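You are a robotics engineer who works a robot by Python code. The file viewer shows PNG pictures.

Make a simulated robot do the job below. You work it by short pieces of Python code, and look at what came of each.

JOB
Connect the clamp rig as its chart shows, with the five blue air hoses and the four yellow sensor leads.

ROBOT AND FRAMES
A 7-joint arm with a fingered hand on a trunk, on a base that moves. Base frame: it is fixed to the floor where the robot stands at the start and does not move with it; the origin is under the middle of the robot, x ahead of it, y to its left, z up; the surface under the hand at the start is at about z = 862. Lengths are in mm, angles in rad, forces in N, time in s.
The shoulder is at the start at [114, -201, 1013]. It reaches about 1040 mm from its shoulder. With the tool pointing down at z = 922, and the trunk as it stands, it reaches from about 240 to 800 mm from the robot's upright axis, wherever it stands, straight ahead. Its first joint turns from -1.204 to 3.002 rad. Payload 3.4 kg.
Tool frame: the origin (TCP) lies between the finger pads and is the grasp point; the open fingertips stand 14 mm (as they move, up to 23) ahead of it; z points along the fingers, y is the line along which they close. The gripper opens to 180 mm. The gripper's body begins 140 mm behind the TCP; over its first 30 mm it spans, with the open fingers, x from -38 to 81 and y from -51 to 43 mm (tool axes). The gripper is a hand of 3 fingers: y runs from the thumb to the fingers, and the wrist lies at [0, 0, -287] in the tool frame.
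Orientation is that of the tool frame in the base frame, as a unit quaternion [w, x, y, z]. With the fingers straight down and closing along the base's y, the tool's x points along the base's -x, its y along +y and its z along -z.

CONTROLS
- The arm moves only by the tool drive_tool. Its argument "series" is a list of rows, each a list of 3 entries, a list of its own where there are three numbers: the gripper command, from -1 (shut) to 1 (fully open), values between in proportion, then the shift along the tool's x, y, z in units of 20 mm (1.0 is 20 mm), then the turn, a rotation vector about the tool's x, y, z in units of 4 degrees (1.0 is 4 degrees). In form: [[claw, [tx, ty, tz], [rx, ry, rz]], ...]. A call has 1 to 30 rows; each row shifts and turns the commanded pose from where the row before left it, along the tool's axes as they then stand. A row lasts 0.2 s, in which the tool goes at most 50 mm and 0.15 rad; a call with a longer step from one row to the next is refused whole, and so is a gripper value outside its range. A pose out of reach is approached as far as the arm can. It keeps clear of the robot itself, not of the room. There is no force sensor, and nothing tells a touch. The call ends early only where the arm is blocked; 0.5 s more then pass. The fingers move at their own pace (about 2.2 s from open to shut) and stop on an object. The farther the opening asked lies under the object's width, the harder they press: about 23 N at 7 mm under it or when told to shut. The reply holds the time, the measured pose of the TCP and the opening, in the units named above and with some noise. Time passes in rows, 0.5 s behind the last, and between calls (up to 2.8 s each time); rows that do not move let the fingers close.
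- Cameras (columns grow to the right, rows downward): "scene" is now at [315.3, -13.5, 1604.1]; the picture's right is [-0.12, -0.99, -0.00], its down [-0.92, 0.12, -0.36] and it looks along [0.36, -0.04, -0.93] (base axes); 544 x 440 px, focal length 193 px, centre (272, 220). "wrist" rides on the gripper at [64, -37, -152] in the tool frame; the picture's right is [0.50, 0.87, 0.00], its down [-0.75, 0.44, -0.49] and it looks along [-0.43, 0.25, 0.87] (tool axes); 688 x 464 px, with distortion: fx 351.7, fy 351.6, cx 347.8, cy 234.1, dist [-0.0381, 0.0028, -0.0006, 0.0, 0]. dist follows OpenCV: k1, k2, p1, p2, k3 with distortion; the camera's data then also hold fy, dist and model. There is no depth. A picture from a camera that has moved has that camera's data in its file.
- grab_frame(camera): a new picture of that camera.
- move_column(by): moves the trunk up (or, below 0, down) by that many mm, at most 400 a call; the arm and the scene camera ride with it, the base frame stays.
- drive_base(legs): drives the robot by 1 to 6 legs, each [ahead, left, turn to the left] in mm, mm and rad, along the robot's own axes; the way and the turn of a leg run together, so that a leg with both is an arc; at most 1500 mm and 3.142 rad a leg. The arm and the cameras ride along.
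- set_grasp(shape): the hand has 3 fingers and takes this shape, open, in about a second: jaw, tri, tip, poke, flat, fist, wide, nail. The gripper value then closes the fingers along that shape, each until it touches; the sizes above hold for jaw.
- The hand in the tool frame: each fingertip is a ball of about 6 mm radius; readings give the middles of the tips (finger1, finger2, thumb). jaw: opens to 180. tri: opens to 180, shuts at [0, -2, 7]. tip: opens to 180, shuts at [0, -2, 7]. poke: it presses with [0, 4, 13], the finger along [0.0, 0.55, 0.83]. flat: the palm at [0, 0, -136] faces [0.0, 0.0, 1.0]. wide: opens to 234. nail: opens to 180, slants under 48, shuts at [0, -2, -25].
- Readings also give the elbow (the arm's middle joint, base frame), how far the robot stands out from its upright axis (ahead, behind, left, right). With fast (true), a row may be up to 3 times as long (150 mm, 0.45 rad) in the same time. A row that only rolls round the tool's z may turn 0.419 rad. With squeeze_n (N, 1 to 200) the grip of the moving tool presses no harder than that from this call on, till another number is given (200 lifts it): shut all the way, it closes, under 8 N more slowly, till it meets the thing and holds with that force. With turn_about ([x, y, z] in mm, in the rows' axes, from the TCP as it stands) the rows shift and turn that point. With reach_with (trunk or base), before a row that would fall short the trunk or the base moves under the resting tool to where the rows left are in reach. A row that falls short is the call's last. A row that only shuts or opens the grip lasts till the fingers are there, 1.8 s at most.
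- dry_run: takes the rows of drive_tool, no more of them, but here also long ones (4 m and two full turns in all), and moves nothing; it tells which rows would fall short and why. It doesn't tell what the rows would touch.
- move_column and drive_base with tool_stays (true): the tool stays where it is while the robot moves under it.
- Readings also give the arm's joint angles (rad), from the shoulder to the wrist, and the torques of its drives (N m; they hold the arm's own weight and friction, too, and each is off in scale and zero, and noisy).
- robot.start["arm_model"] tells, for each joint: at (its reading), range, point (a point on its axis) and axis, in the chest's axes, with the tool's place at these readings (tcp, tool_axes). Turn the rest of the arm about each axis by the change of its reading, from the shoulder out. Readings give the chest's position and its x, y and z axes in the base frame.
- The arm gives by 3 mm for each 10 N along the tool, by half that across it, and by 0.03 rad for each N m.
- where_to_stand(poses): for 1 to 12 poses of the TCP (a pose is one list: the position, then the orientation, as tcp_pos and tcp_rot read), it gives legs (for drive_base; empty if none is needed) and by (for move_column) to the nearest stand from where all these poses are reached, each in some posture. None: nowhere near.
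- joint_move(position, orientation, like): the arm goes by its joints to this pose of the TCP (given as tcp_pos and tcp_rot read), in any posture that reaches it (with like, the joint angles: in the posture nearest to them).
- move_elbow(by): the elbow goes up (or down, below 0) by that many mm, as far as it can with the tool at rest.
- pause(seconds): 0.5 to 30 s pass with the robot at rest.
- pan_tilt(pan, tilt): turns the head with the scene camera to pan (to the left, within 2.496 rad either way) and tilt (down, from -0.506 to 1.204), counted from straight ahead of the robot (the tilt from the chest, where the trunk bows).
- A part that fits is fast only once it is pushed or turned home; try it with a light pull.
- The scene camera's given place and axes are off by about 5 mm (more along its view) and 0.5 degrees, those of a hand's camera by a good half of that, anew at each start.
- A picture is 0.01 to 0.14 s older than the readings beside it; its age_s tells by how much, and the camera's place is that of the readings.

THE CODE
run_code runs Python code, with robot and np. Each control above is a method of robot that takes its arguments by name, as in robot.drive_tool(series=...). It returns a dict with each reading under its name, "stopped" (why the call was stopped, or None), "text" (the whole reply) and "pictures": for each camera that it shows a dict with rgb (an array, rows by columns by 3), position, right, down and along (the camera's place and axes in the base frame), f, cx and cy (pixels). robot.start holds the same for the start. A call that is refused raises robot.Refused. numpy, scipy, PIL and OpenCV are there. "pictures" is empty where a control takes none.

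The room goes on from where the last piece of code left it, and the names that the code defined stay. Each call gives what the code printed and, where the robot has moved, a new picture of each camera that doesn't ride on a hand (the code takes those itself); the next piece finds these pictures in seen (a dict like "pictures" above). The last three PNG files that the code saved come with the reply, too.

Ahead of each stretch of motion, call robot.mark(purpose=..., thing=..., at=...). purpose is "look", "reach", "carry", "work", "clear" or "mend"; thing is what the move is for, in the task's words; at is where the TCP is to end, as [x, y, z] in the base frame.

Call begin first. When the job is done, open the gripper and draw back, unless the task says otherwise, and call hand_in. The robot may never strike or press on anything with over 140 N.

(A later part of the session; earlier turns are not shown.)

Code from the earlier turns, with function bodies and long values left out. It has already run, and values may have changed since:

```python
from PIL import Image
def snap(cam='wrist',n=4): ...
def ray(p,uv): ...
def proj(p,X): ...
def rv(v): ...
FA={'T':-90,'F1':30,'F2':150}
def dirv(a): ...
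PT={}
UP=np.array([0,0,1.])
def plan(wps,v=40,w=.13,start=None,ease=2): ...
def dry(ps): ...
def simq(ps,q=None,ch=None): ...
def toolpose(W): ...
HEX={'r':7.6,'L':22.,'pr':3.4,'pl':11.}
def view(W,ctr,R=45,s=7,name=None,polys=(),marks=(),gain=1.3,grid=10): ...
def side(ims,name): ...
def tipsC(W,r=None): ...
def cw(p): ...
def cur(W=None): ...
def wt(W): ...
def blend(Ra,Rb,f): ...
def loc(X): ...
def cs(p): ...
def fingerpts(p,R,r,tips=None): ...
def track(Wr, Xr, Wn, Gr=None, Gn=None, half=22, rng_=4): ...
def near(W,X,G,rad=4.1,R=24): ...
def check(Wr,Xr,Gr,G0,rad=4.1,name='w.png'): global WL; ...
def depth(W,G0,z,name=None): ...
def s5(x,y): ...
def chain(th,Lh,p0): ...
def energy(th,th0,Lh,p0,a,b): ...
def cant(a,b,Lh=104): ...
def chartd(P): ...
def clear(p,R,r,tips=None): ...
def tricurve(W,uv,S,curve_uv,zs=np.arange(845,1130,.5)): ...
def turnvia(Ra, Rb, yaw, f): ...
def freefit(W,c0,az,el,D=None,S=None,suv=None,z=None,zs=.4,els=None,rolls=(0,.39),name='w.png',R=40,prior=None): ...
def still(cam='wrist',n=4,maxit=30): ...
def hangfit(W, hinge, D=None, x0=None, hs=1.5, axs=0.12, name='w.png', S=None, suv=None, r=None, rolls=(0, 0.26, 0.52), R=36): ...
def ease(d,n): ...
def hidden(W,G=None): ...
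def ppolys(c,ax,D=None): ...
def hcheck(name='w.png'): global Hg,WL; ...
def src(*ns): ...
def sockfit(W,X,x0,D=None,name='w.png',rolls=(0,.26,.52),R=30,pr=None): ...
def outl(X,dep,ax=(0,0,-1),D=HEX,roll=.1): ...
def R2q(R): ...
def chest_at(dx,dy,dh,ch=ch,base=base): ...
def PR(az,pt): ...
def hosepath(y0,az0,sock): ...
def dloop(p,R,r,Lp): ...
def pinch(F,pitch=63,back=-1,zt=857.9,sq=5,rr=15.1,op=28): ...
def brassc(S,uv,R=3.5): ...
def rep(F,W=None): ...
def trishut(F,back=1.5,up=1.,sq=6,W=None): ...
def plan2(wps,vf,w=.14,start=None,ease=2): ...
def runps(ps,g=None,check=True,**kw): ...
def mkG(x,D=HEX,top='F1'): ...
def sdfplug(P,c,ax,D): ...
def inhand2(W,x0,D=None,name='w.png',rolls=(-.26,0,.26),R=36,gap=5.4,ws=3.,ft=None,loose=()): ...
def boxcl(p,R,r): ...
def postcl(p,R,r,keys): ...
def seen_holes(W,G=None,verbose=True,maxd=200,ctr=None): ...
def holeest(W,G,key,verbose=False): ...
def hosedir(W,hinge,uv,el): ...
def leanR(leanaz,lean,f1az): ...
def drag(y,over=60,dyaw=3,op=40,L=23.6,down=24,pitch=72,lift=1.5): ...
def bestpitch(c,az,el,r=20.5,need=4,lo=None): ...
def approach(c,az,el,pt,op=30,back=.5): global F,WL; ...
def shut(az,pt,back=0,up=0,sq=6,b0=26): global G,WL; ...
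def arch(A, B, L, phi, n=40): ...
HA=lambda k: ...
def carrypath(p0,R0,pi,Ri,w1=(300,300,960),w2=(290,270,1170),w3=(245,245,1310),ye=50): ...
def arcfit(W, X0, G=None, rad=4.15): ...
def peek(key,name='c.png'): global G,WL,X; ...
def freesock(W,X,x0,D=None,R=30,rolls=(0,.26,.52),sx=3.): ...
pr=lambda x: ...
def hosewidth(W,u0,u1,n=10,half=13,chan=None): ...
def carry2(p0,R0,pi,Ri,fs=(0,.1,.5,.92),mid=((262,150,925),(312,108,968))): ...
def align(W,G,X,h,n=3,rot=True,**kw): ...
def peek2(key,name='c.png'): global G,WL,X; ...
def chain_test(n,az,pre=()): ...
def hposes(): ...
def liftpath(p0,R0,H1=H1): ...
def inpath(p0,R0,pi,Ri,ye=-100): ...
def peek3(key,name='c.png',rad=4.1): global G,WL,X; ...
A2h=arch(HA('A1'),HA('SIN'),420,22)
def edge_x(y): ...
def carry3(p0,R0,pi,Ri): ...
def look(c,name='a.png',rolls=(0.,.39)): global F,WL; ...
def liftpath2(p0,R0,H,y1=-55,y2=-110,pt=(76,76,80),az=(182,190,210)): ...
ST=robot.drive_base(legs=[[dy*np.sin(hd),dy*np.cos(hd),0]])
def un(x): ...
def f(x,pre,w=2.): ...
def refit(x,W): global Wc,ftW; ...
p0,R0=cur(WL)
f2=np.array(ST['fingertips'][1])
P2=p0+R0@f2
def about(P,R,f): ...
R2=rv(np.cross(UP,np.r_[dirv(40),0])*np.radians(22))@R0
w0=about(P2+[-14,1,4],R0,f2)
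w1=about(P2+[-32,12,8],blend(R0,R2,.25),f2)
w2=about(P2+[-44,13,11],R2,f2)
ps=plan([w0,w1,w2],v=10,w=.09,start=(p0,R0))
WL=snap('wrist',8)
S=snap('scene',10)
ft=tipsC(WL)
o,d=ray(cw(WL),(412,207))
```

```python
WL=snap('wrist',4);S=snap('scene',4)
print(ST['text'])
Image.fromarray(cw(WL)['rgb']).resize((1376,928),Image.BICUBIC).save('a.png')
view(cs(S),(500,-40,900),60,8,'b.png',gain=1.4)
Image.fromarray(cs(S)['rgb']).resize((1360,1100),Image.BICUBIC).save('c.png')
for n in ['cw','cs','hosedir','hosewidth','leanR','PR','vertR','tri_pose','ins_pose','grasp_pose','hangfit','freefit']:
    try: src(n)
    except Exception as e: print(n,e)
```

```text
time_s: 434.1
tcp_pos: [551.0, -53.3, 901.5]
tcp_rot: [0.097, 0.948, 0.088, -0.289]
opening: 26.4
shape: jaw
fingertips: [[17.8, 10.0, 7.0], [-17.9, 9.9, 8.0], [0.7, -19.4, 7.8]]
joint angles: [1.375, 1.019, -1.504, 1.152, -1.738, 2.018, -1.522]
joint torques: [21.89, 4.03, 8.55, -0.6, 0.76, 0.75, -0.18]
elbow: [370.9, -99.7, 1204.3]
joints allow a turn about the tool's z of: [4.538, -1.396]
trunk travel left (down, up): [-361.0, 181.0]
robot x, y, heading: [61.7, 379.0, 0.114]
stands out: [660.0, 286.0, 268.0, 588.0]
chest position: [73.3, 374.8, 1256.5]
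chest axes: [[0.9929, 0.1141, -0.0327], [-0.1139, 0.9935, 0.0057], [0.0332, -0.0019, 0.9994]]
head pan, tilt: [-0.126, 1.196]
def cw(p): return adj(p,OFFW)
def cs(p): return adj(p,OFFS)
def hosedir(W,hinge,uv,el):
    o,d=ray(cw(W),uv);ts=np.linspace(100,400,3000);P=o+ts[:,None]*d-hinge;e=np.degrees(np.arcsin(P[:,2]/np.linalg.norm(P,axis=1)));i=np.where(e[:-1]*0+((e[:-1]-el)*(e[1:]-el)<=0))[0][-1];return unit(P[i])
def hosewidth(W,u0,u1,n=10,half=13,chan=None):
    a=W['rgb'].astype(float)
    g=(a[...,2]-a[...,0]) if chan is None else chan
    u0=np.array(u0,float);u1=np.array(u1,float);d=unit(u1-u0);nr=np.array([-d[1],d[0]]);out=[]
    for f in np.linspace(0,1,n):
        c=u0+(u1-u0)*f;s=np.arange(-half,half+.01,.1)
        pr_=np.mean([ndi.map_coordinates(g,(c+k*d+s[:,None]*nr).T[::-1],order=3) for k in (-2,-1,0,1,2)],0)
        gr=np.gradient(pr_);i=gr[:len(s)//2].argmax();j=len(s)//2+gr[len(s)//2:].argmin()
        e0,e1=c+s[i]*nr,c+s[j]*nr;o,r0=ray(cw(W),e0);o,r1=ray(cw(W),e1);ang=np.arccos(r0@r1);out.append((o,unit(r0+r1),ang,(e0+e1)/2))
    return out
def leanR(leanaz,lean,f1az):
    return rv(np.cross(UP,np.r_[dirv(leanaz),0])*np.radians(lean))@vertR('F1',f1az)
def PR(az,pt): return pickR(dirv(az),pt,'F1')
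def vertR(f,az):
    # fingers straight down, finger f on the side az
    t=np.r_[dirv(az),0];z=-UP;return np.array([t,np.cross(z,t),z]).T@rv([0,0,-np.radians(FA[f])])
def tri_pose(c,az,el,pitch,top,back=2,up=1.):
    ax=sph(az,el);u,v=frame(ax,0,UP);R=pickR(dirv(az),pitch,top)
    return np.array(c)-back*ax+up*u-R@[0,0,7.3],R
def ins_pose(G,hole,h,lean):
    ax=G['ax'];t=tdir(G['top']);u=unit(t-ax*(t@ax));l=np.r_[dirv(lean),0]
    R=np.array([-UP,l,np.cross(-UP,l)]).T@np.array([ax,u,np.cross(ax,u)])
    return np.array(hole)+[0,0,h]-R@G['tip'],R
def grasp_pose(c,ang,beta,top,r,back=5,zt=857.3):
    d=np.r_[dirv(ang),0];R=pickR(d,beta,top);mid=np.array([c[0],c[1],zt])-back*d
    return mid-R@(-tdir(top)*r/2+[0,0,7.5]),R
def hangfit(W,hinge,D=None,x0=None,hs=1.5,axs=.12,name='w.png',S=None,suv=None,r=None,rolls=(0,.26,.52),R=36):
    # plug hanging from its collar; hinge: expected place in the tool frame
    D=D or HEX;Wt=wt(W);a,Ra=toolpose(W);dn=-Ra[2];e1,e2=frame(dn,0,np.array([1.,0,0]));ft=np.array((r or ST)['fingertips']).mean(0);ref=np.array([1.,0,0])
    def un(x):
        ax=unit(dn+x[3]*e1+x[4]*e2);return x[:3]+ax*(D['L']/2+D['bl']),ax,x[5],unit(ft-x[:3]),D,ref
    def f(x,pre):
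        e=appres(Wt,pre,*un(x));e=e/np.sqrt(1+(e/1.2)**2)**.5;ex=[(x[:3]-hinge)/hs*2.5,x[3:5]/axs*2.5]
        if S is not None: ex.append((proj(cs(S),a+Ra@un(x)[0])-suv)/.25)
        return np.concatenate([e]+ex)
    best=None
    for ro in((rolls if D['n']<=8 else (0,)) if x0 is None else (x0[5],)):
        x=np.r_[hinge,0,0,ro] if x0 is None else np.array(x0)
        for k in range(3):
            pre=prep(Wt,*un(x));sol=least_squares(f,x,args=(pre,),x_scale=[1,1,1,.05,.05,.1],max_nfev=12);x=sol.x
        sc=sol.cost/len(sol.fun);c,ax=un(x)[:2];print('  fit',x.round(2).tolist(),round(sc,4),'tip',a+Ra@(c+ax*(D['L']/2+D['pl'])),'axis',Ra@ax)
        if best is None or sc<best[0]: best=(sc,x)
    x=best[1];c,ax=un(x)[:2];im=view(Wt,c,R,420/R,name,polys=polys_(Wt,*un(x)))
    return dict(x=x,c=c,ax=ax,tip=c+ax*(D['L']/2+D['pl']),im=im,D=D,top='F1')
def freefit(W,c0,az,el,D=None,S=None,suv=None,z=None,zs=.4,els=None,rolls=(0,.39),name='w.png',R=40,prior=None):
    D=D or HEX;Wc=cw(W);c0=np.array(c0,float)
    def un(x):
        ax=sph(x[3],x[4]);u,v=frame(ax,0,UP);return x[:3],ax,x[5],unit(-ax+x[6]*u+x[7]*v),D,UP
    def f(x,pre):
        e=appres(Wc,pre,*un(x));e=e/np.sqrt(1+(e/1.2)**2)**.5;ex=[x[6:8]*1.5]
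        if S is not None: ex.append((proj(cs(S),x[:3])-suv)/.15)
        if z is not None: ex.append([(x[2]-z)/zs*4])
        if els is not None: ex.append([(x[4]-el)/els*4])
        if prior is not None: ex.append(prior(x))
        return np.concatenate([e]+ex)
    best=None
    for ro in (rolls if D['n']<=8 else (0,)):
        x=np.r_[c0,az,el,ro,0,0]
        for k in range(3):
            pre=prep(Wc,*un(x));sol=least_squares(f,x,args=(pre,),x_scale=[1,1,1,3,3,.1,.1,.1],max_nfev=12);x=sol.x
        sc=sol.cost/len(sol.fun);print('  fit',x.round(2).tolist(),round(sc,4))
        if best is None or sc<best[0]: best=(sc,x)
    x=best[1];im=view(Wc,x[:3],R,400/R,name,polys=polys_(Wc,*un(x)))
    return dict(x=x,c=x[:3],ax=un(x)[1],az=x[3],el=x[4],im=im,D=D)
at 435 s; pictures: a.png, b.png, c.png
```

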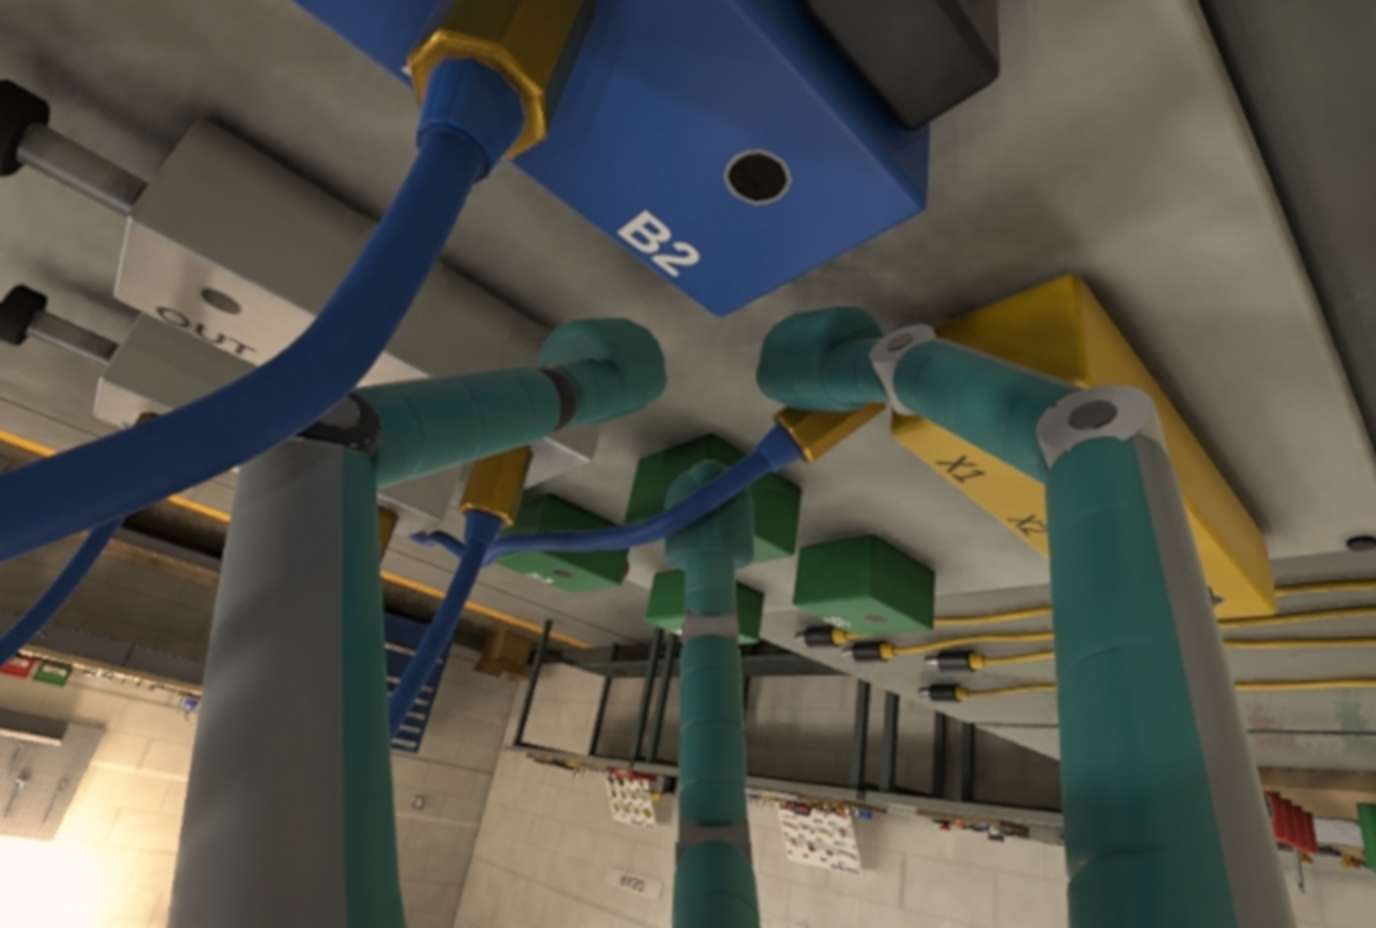

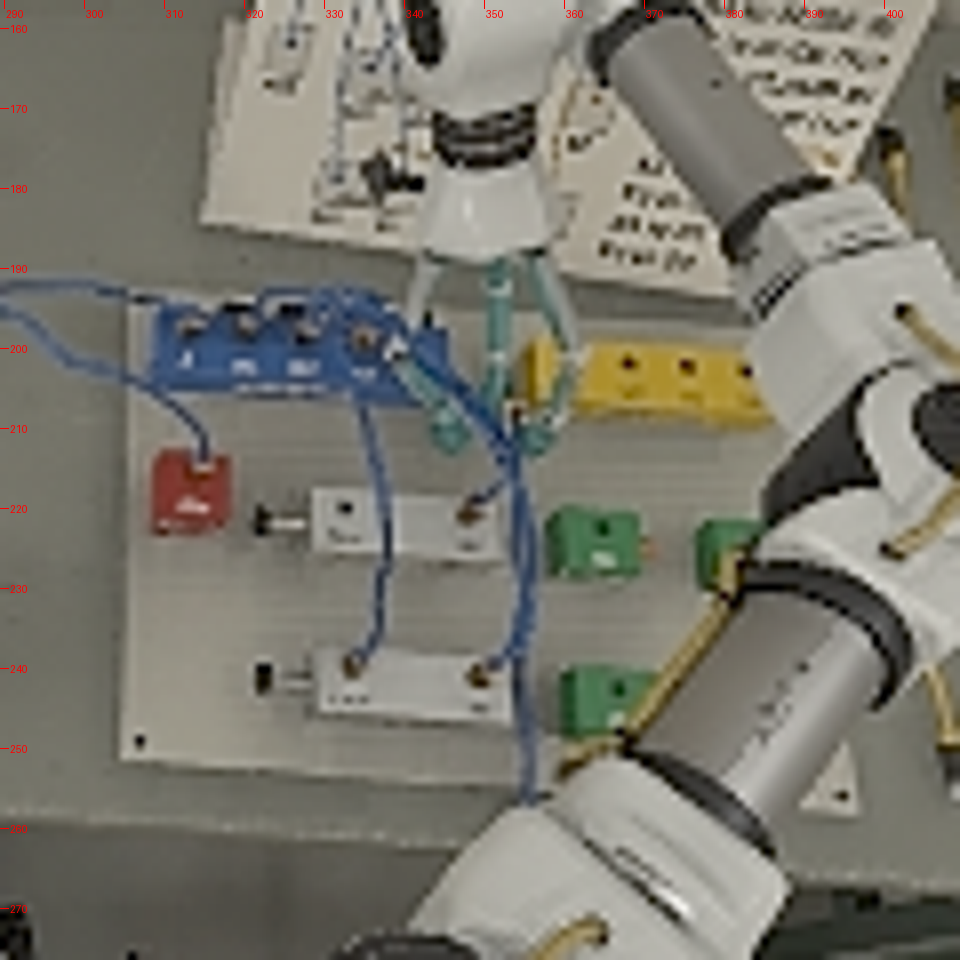

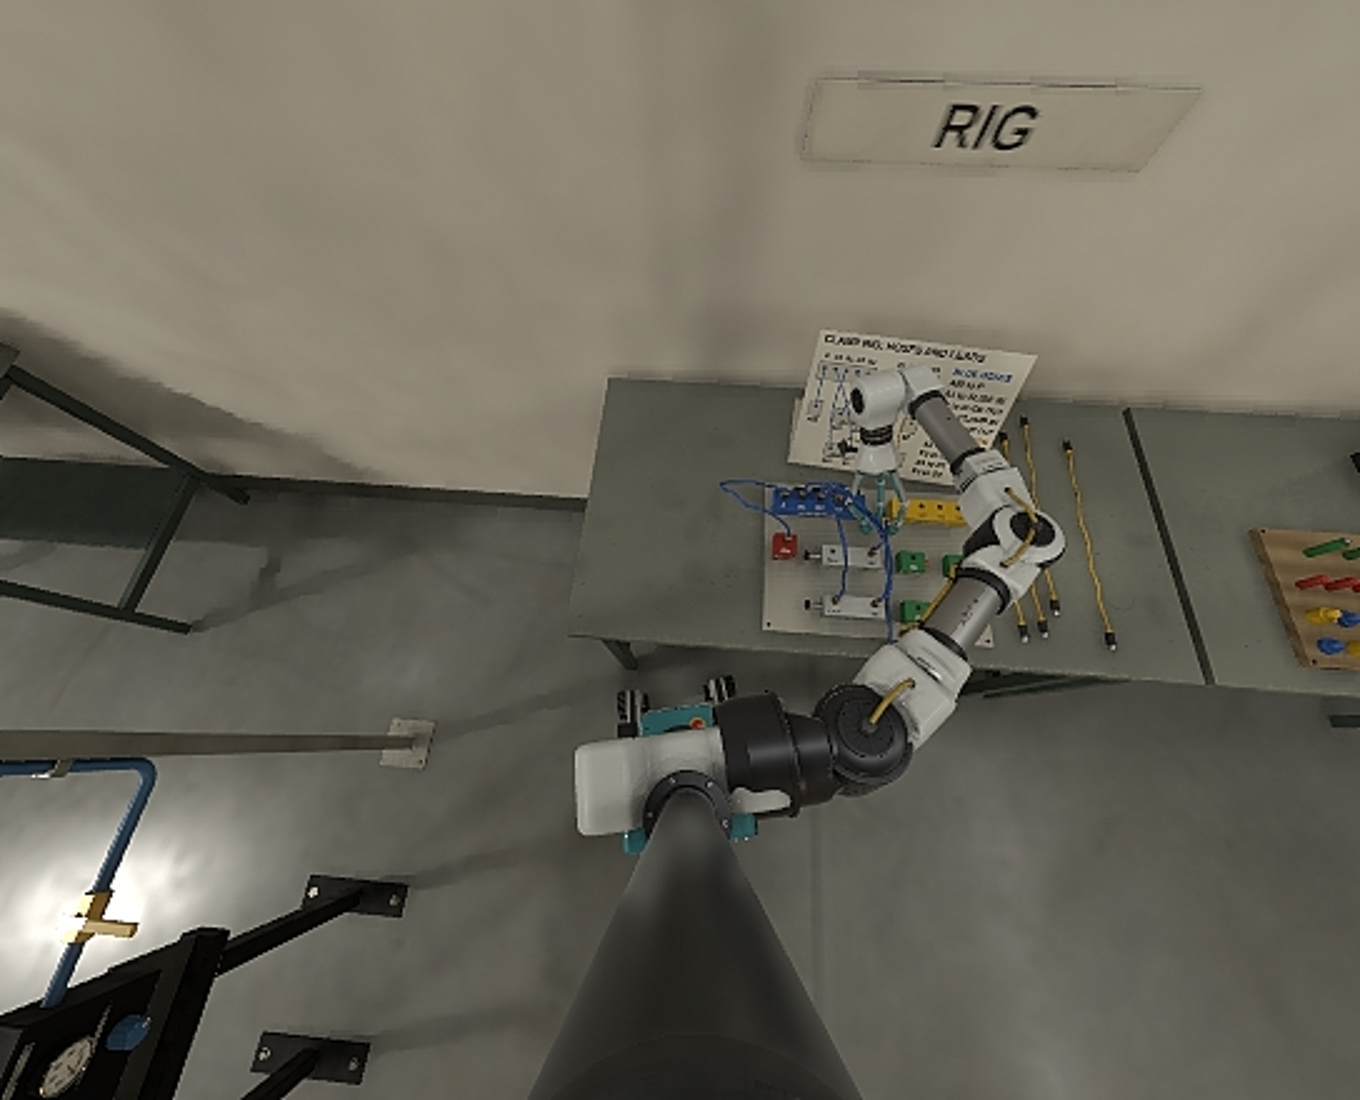

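```python
print(HEX, FA)
F=freefit(WL,(568,-75,893),350,-37,name=None)
print(F['c'],F['az'],F['el'],'tip',F['c']+F['ax']*(HEX['L']/2+HEX['pl']),'hinge',F['c']-F['ax']*(HEX['L']/2+HEX['bl']))
print(tipsC(WL))
side([F['im'],view(cw(WL),(340,240),70,6,None,gain=1.5)],'a.png')
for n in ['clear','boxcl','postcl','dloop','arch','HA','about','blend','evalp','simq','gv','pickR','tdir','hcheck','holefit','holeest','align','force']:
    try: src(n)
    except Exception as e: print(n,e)
```

```text
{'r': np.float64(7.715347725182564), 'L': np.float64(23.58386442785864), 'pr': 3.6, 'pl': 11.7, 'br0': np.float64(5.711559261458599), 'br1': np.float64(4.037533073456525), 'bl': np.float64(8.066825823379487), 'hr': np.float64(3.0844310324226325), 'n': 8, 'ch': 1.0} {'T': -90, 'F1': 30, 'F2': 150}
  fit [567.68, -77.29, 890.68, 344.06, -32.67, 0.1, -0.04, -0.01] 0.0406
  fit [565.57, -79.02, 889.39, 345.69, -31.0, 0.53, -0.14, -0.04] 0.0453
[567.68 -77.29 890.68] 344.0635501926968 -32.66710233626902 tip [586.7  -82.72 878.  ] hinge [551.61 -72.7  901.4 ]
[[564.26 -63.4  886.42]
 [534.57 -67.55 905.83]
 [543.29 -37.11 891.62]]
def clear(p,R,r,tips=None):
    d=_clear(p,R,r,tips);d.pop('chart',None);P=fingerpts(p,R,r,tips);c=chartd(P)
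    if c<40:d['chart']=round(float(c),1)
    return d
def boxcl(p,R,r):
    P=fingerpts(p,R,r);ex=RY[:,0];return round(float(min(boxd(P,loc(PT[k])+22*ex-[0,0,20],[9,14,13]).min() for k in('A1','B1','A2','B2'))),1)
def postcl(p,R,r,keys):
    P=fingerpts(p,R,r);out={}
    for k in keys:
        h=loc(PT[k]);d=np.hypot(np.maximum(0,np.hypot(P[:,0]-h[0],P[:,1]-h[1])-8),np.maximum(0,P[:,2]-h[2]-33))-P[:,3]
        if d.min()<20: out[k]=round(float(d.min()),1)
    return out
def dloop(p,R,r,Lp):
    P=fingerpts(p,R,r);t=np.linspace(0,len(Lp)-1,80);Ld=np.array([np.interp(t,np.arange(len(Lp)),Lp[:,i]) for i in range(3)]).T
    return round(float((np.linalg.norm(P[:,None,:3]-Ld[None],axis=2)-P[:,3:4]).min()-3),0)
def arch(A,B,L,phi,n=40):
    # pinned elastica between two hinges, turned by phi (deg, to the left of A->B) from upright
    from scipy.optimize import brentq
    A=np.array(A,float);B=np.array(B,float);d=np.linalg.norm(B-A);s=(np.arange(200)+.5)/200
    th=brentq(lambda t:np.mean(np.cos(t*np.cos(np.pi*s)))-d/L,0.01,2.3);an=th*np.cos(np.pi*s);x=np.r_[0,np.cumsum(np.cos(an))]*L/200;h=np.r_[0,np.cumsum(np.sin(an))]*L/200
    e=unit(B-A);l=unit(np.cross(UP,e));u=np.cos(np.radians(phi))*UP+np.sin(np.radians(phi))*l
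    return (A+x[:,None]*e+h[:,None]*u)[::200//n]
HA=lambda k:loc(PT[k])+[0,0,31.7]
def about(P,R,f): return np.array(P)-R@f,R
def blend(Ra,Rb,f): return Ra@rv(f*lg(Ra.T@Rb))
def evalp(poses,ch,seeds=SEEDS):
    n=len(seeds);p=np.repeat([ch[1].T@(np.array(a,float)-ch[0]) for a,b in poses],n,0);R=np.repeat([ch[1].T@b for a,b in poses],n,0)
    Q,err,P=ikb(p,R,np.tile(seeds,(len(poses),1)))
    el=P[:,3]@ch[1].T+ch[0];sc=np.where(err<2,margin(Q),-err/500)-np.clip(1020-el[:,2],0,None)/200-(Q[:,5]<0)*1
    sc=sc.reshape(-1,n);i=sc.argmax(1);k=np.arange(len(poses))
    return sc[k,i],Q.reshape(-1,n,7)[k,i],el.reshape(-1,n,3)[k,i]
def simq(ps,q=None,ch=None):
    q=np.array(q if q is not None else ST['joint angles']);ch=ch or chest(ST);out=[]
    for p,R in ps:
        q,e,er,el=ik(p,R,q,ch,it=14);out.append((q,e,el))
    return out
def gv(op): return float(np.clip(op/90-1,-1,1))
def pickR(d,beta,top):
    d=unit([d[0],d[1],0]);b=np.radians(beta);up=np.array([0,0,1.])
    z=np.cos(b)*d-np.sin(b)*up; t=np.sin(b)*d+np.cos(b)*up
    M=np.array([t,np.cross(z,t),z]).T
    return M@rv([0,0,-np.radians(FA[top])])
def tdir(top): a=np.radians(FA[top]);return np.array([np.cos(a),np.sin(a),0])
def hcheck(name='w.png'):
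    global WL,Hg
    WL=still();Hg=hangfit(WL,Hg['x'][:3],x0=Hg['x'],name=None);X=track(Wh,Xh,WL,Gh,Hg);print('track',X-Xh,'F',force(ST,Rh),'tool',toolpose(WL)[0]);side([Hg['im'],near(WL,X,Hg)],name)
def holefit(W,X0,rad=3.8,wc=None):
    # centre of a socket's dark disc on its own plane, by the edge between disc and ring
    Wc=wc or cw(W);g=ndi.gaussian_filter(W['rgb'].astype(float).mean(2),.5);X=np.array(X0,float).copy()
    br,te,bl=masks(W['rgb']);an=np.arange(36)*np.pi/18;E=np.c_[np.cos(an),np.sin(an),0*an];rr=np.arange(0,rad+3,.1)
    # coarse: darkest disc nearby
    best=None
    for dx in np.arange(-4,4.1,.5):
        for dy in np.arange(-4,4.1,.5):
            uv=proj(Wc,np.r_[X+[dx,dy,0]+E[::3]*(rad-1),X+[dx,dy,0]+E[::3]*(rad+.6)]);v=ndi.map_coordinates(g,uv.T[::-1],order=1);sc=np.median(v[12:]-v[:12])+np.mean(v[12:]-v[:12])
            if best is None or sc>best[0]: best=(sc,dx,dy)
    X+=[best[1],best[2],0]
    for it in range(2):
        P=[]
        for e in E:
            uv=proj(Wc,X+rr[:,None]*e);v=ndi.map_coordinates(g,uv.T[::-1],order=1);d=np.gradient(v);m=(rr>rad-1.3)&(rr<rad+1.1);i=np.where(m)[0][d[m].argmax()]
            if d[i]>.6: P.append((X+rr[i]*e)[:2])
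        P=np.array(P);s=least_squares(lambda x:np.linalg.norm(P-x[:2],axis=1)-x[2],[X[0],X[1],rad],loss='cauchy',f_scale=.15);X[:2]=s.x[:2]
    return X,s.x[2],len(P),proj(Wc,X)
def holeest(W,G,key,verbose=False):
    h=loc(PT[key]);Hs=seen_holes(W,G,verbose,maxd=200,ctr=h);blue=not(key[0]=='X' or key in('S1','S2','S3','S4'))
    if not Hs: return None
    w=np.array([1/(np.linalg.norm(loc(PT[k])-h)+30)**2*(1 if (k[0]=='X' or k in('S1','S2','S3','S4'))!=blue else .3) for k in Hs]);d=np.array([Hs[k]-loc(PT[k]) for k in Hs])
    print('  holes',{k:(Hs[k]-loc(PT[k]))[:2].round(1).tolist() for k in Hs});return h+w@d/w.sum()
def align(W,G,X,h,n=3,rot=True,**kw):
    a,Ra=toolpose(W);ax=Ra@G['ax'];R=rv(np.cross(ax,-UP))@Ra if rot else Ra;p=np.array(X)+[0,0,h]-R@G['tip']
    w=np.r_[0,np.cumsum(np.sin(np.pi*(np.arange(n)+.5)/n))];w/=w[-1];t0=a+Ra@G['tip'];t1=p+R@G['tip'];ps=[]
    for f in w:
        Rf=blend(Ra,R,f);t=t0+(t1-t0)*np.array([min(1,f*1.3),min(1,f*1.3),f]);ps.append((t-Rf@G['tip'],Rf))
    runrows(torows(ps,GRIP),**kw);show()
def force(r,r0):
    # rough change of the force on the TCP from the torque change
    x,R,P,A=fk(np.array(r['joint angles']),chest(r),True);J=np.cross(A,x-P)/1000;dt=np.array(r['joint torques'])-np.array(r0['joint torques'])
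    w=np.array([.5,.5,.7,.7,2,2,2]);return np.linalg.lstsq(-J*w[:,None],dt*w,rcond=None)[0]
at 435 s; pictures: a.png
```

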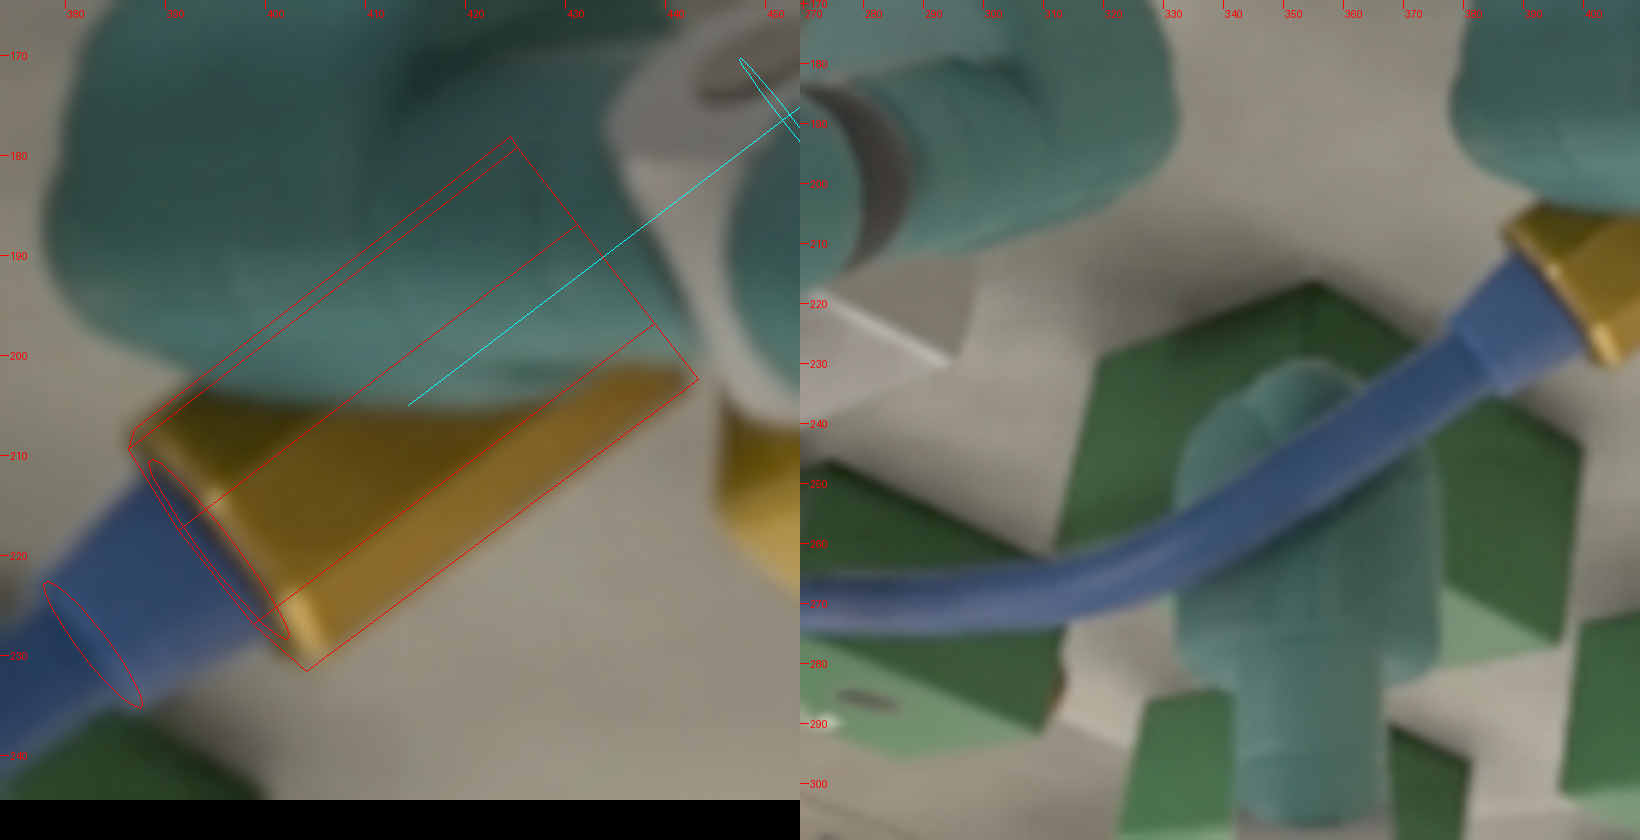

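```python
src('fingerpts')
p,R=toolpose(WL)
P=fingerpts(p,R,27/2+6+3.6,ST['fingertips']) if False else None
pts=[(376,232.5),(365,241),(355,248),(345,255),(335,261),(322,267),(308,271),(295,272),(280,272.5),(265,273)]
for a,b in zip(pts[:-1],pts[1:]):
    o=hosewidth(WL,a,b,3,half=11)[1]
    d=HEX['hr']/np.sin(o[2]/2);print(np.round(o[3],1),round(d,1),(o[0]+o[1]*d).round(1))
print(cw(WL)['position'])
```

```text
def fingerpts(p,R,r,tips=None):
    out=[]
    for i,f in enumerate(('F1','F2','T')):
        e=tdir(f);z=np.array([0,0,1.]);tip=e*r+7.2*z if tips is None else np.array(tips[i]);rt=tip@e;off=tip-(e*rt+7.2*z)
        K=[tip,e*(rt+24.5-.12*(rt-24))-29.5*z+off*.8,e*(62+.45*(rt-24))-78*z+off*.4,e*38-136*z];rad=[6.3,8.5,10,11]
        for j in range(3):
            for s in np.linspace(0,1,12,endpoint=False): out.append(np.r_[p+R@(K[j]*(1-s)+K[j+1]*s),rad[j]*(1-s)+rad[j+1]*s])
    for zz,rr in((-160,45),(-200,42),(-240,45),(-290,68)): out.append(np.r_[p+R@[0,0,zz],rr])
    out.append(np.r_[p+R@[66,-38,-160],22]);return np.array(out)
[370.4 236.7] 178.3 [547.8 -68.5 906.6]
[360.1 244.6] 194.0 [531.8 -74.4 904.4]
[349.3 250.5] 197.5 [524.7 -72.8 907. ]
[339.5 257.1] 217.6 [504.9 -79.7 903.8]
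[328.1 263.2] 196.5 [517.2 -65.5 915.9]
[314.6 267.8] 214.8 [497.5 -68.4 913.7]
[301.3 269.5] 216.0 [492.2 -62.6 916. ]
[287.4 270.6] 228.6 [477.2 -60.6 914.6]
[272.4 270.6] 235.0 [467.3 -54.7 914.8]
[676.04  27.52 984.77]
at 435 s; pictures: none, as the robot has not moved
```

```python
S=snap('scene',12);o=np.array(cw(WL)['position']);ims=[]
tip=F['c']+F['ax']*(HEX['L']/2+HEX['pl']);hin=F['c']-F['ax']*(HEX['L']/2+HEX['bl'])
pl=[]
for k,col in ((1,'red'),(1.05,'lime'),(1.1,'cyan')):
    sc=lambda P:o+(np.array(P)-o)*k
    pl.append((np.array([sc(F['c']-F['ax']*12),sc(F['c']+F['ax']*12)]),col));print(k,sc(tip),sc(F['c']),sc(hin))
ft=tipsC(WL)
side([view(cs(S),F['c'],16,25,None,gain=1.4),view(cs(S),F['c'],16,25,None,polys=pl,marks=[proj(cs(S),t) for t in ft]+[proj(cs(S),loc(PT[k])) for k in('X1','B2','COUT','S1')],gain=1.4)],'a.png')
```

```text
1 [586.7  -82.72 878.  ] [567.68 -77.29 890.68] [551.61 -72.7  901.4 ]
1.05 [582.23 -88.23 872.66] [562.26 -82.53 885.97] [545.39 -77.71 897.23]
1.1 [577.76 -93.74 867.32] [556.85 -87.77 881.27] [539.16 -82.72 893.06]
at 435 s; pictures: a.png
```

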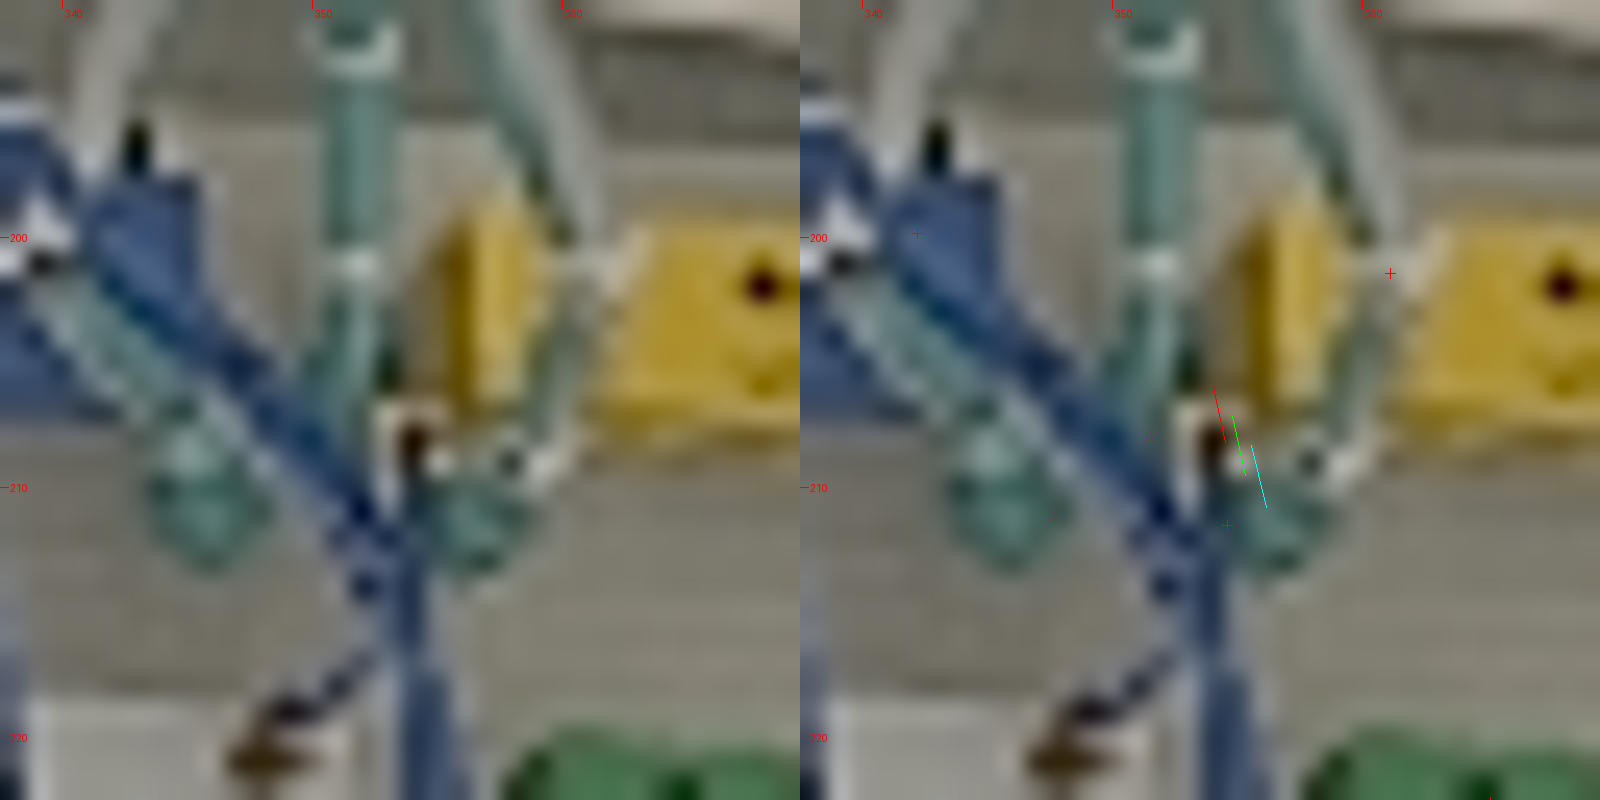

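```python
p0,R0=cur(WL);f2=np.array(ST['fingertips'][1]);B=p0+R0@f2
Rs=[leanR(45,26,356),leanR(100,17,358),leanR(155,26,345),leanR(170,27,322),leanR(175,22,302)]
wps=[about(B,R_,f2) for R_ in Rs]
ps=plan(wps,30,.09,start=(p0,R0))
ftl=np.array(ST['fingertips']);A4h=arch(HA('A2'),HA('CIN'),420,-20)
def segd(P,a,b):
    t=np.clip((P-a)@(b-a)/((b-a)@(b-a)),0,1);return np.linalg.norm(P-a-t[...,None]*(b-a),axis=-1)
hx=(F['c']-F['ax']*12,F['c']+F['ax']*12)
Q=simq(ps)
for (p,R),q in zip(ps,Q):
    t=p+ftl@R.T;print(t[0].round(0),t[2].round(0),'F1-hex',segd(t[0],*hx).round(1),'F1-boot',segd(t[0],hin,hx[0]).round(1),clear(p,R,20.4,ftl),postcl(p,R,20.4,['CIN','A2']),dloop(p,R,20.4,A2h),dloop(p,R,20.4,A4h),q[0].round(2),round(float(q[1]),1))
print(dry(ps))
```

```text
[564. -63. 887.] [543. -37. 892.] F1-hex 14.6 F1-boot 16.7 {'plate': 18.3, 'valve': 22.0, 'X': 24.1} {} 28.0 19.0 [ 1.46  1.   -1.66  1.12 -1.66  1.96 -1.54] 0.0
[564. -62. 887.] [543. -37. 892.] F1-hex 15.1 F1-boot 17.0 {'plate': 18.8, 'valve': 21.2} {} 25.0 20.0 [ 1.53  1.01 -1.77  1.15 -1.62  1.91 -1.54] 0.0
[564. -61. 888.] [541. -36. 893.] F1-hex 16.2 F1-boot 17.7 {'plate': 19.7, 'valve': 19.0} {} 19.0 22.0 [ 1.58  1.03 -1.84  1.22 -1.6   1.86 -1.54] 0.0
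[565. -59. 890.] [540. -36. 893.] F1-hex 17.9 F1-boot 18.8 {'plate': 21.3, 'valve': 16.4} {} 8.0 20.0 [ 1.63  1.07 -1.88  1.31 -1.61  1.81 -1.55] 0.0
[565. -56. 891.] [538. -35. 894.] F1-hex 19.6 F1-boot 20.2 {'plate': 23.2, 'valve': 14.6} {} -2.0 8.0 [ 1.66  1.12 -1.89  1.41 -1.65  1.76 -1.55] 0.0
[565. -55. 894.] [537. -35. 894.] F1-hex 21.3 F1-boot 21.5 {'valve': 13.5} {} -11.0 -4.0 [ 1.68  1.17 -1.89  1.5  -1.69  1.72 -1.55] 0.0
[565. -53. 896.] [537. -35. 895.] F1-hex 22.7 F1-boot 22.8 {'valve': 13.3} {} -20.0 -14.0 [ 1.69  1.22 -1.87  1.6  -1.73  1.68 -1.54] 0.0
[566. -52. 899.] [537. -34. 895.] F1-hex 23.8 F1-boot 23.8 {'valve': 14.1} {} -27.0 -22.0 [ 1.69  1.28 -1.85  1.69 -1.78  1.63 -1.52] 0.0
[566. -52. 902.] [537. -34. 896.] F1-hex 24.5 F1-boot 24.5 {'valve': 15.7} {} -33.0 -18.0 [ 1.68  1.34 -1.81  1.77 -1.83  1.58 -1.48] 0.0
[566. -52. 905.] [538. -34. 897.] F1-hex 25.2 F1-boot 25.1 {'valve': 17.5} {} -36.0 -12.0 [ 1.67  1.4  -1.78  1.84 -1.87  1.53 -1.45] 0.0
[566. -52. 908.] [539. -34. 898.] F1-hex 25.9 F1-boot 25.6 {'valve': 19.4} {} -38.0 -8.0 [ 1.64  1.46 -1.75  1.91 -1.91  1.47 -1.41] 0.0
[567. -53. 910.] [541. -34. 899.] F1-hex 26.5 F1-boot 26.0 {'valve': 21.4} {} -38.0 -5.0 [ 1.61  1.52 -1.72  1.96 -1.94  1.41 -1.36] 0.0
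[567. -55. 913.] [542. -34. 901.] F1-hex 27.1 F1-boot 26.4 {'valve': 23.8} {} -38.0 -4.0 [ 1.59  1.57 -1.69  2.01 -1.97  1.34 -1.3 ] 0.0
[566. -56. 916.] [544. -34. 903.] F1-hex 27.6 F1-boot 26.5 {} {} -36.0 -5.0 [ 1.56  1.62 -1.67  2.04 -1.99  1.28 -1.24] 0.0
[566. -58. 918.] [546. -35. 905.] F1-hex 27.8 F1-boot 26.6 {} {} -34.0 -5.0 [ 1.53  1.65 -1.65  2.07 -2.01  1.22 -1.18] 0.0
[566. -61. 920.] [548. -36. 907.] F1-hex 27.8 F1-boot 26.4 {} {} -32.0 -2.0 [ 1.51  1.69 -1.64  2.08 -2.01  1.16 -1.12] 0.0
[566. -64. 921.] [550. -37. 909.] F1-hex 27.6 F1-boot 26.1 {'valve': 24.6} {} -28.0 1.0 [ 1.49  1.71 -1.62  2.08 -1.99  1.12 -1.06] 0.0
[566. -67. 922.] [552. -38. 910.] F1-hex 27.1 F1-boot 25.7 {'valve': 23.9} {} -24.0 5.0 [ 1.47  1.72 -1.61  2.07 -1.97  1.09 -1.  ] 0.0
[566. -70. 922.] [553. -39. 912.] F1-hex 26.6 F1-boot 25.2 {'valve': 23.4} {} -21.0 10.0 [ 1.46  1.73 -1.6   2.05 -1.95  1.07 -0.95] 0.0
[565. -73. 922.] [555. -41. 913.] F1-hex 26.0 F1-boot 24.8 {'valve': 23.1} {} -17.0 14.0 [ 1.44  1.74 -1.59  2.04 -1.92  1.06 -0.89] 0.0
[565. -76. 922.] [557. -43. 915.] F1-hex 25.4 F1-boot 24.4 {'valve': 23.1} {} -13.0 18.0 [ 1.43  1.74 -1.57  2.02 -1.89  1.05 -0.83] 0.0
[565. -78. 921.] [559. -45. 915.] F1-hex 25.0 F1-boot 24.1 {'valve': 23.3} {} -9.0 22.0 [ 1.41  1.74 -1.56  2.   -1.86  1.05 -0.78] 0.0
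[564. -81. 920.] [561. -48. 916.] F1-hex 24.7 F1-boot 23.9 {'valve': 23.9} {} -4.0 27.0 [ 1.4   1.73 -1.55  1.98 -1.82  1.05 -0.73] 0.0
[563. -83. 920.] [562. -49. 917.] F1-hex 24.6 F1-boot 23.9 {'valve': 24.4, 'X': 24.1} {} -2.0 30.0 [ 1.39  1.73 -1.54  1.96 -1.8   1.05 -0.69] 0.0
[563. -84. 919.] [563. -50. 917.] F1-hex 24.6 F1-boot 23.9 {'valve': 24.7, 'X': 23.6} {} -0.0 29.0 [ 1.38  1.73 -1.53  1.95 -1.79  1.05 -0.68] 0.0
every row is in reach
fingertips at the last pose, as now bent (base frame): [[563.0, -83.0, 919.0], [533.0, -66.0, 906.0], [561.0, -49.0, 917.0]]
at 435 s; pictures: scene
```

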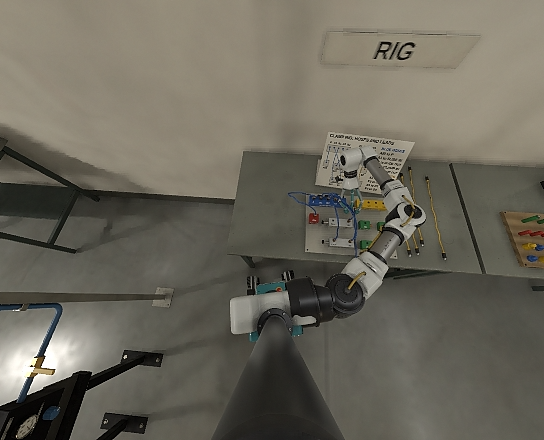

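```python
Rs=[leanR(28,22,352),leanR(35,7,351),leanR(172,11,341),leanR(176,20,322),leanR(172,22,302)]
wps=[about(B,R_,f2) for R_ in Rs]
ps=plan(wps,30,.10,start=(p0,R0))
Q=simq(ps)
for (p,R),q in zip(ps,Q):
    t=p+ftl@R.T;print(t[0].round(0),t[2].round(0),'F1-hex',segd(t[0],*hx).round(1),'F1-boot',segd(t[0],hin,hx[0]).round(1),clear(p,R,20.4,ftl),postcl(p,R,20.4,['CIN','A2']),dloop(p,R,20.4,A2h),dloop(p,R,20.4,A4h),q[0].round(2),round(float(q[1]),1))
print(dry(ps))
```

```text
[564. -63. 887.] [543. -37. 892.] F1-hex 14.6 F1-boot 16.7 {'plate': 18.3, 'valve': 22.0, 'X': 24.1} {} 28.0 19.0 [ 1.46  1.   -1.66  1.12 -1.66  1.96 -1.54] 0.0
[564. -62. 887.] [543. -37. 893.] F1-hex 15.1 F1-boot 17.0 {'plate': 19.0, 'valve': 21.6} {} 26.0 22.0 [ 1.53  1.02 -1.77  1.15 -1.61  1.91 -1.54] 0.0
[565. -61. 889.] [542. -36. 894.] F1-hex 16.2 F1-boot 17.6 {'plate': 20.5, 'valve': 20.1} {} 22.0 27.0 [ 1.58  1.06 -1.82  1.22 -1.58  1.85 -1.56] 0.0
[565. -58. 891.] [541. -35. 896.] F1-hex 18.0 F1-boot 18.8 {'plate': 23.0, 'valve': 18.5} {} 16.0 26.0 [ 1.62  1.12 -1.84  1.31 -1.58  1.78 -1.58] 0.0
[566. -56. 894.] [540. -34. 898.] F1-hex 19.9 F1-boot 20.3 {'valve': 17.4} {} 11.0 20.0 [ 1.64  1.19 -1.83  1.4  -1.58  1.72 -1.6 ] 0.0
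[567. -55. 897.] [540. -34. 900.] F1-hex 21.4 F1-boot 21.5 {'valve': 17.4} {} 9.0 19.0 [ 1.64  1.26 -1.8   1.48 -1.59  1.65 -1.62] 0.0
[567. -55. 901.] [541. -34. 902.] F1-hex 22.0 F1-boot 22.1 {'valve': 18.7} {} 7.0 22.0 [ 1.64  1.34 -1.77  1.56 -1.6   1.58 -1.6 ] 0.0
[568. -56. 904.] [542. -34. 904.] F1-hex 22.4 F1-boot 22.4 {'valve': 20.4} {} 5.0 27.0 [ 1.62  1.41 -1.73  1.64 -1.62  1.51 -1.56] 0.0
[568. -57. 907.] [544. -34. 905.] F1-hex 22.8 F1-boot 22.7 {'valve': 22.5} {} 3.0 32.0 [ 1.6   1.48 -1.7   1.71 -1.64  1.43 -1.51] 0.0
[569. -59. 910.] [545. -34. 906.] F1-hex 23.1 F1-boot 23.0 {} {} 0.0 36.0 [ 1.58  1.54 -1.68  1.77 -1.67  1.36 -1.45] 0.0
[569. -61. 913.] [548. -35. 908.] F1-hex 23.3 F1-boot 23.1 {} {} -1.0 36.0 [ 1.55  1.59 -1.65  1.82 -1.69  1.29 -1.37] 0.0
[569. -64. 915.] [550. -37. 909.] F1-hex 23.3 F1-boot 23.1 {'valve': 24.8} {} -2.0 33.0 [ 1.53  1.63 -1.64  1.87 -1.71  1.22 -1.28] 0.0
[568. -67. 917.] [552. -38. 911.] F1-hex 23.3 F1-boot 23.0 {'valve': 23.6} {} -3.0 31.0 [ 1.51  1.66 -1.62  1.9  -1.73  1.17 -1.19] 0.0
[568. -71. 918.] [554. -40. 912.] F1-hex 23.3 F1-boot 22.9 {'valve': 22.8} {} -3.0 30.0 [ 1.48  1.68 -1.61  1.92 -1.75  1.14 -1.09] 0.0
[567. -74. 919.] [557. -42. 913.] F1-hex 23.3 F1-boot 22.8 {'valve': 22.4} {} -3.0 30.0 [ 1.47  1.7  -1.6   1.93 -1.77  1.11 -0.98] 0.0
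[566. -77. 919.] [559. -44. 914.] F1-hex 23.5 F1-boot 23.0 {'valve': 22.5} {} -3.0 29.0 [ 1.45  1.71 -1.58  1.95 -1.79  1.09 -0.87] 0.0
[565. -81. 919.] [561. -47. 916.] F1-hex 24.0 F1-boot 23.4 {'valve': 23.2, 'X': 24.7} {} -3.0 29.0 [ 1.43  1.72 -1.57  1.96 -1.8   1.08 -0.76] 0.0
[564. -83. 920.] [562. -49. 916.] F1-hex 24.5 F1-boot 23.8 {'valve': 23.9, 'X': 24.1} {} -3.0 29.0 [ 1.42  1.72 -1.56  1.96 -1.81  1.08 -0.69] 0.0
[563. -84. 920.] [563. -50. 917.] F1-hex 24.7 F1-boot 24.1 {'valve': 24.3, 'X': 23.9} {} -3.0 28.0 [ 1.4   1.72 -1.54  1.96 -1.82  1.07 -0.65] 0.0
every row is in reach
fingertips at the last pose, as now bent (base frame): [[563.0, -83.0, 919.0], [533.0, -66.0, 906.0], [561.0, -49.0, 917.0]]
at 435 s; pictures: scene
```

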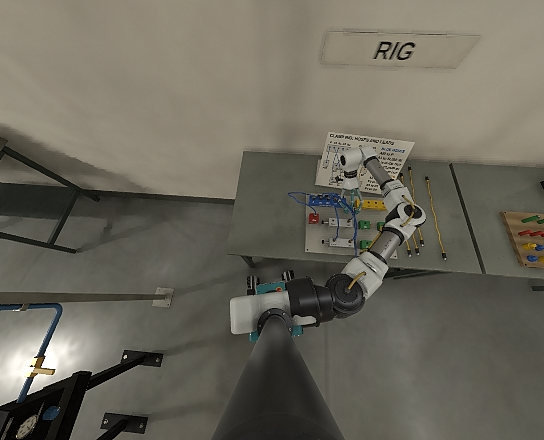

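```python
robot.mark(purpose='mend',thing='fifth blue hose, plug for B2',at=ps[-1][0].round().tolist())
runps(ps,check=False)
WL=snap('wrist',3);S=snap('scene',3)
side([view(cw(WL),(345,215),110,4,None,gain=1.5),view(cs(S),(540,-60,900),40,11,None,gain=1.4)],'a.png');print(tipsC(WL))
```

```text
t 438.6 tcp [549.0, -65.1, 921.4] open 28.0 tips [[17.8, 10.0, 7.0], [-17.9, 10.5, 6.8], [0.7, -19.4, 7.8]] 
  q [1.278, 1.733, -1.419, 1.986, -1.81, 1.068, -0.634] tq [7.18, 6.94, 9.91, -0.79, 0.61, -0.04, -0.09] elbow [130.4, -202.0, 1268.7] stop None
  rows 18 err [-1.52  1.22  0.38] [-0.08 -0.01 -0.2 ]
[[563.35 -83.68 919.96]
 [533.99 -67.61 907.53]
 [562.86 -49.79 917.02]]
at 439 s; pictures: scene, a.png
```

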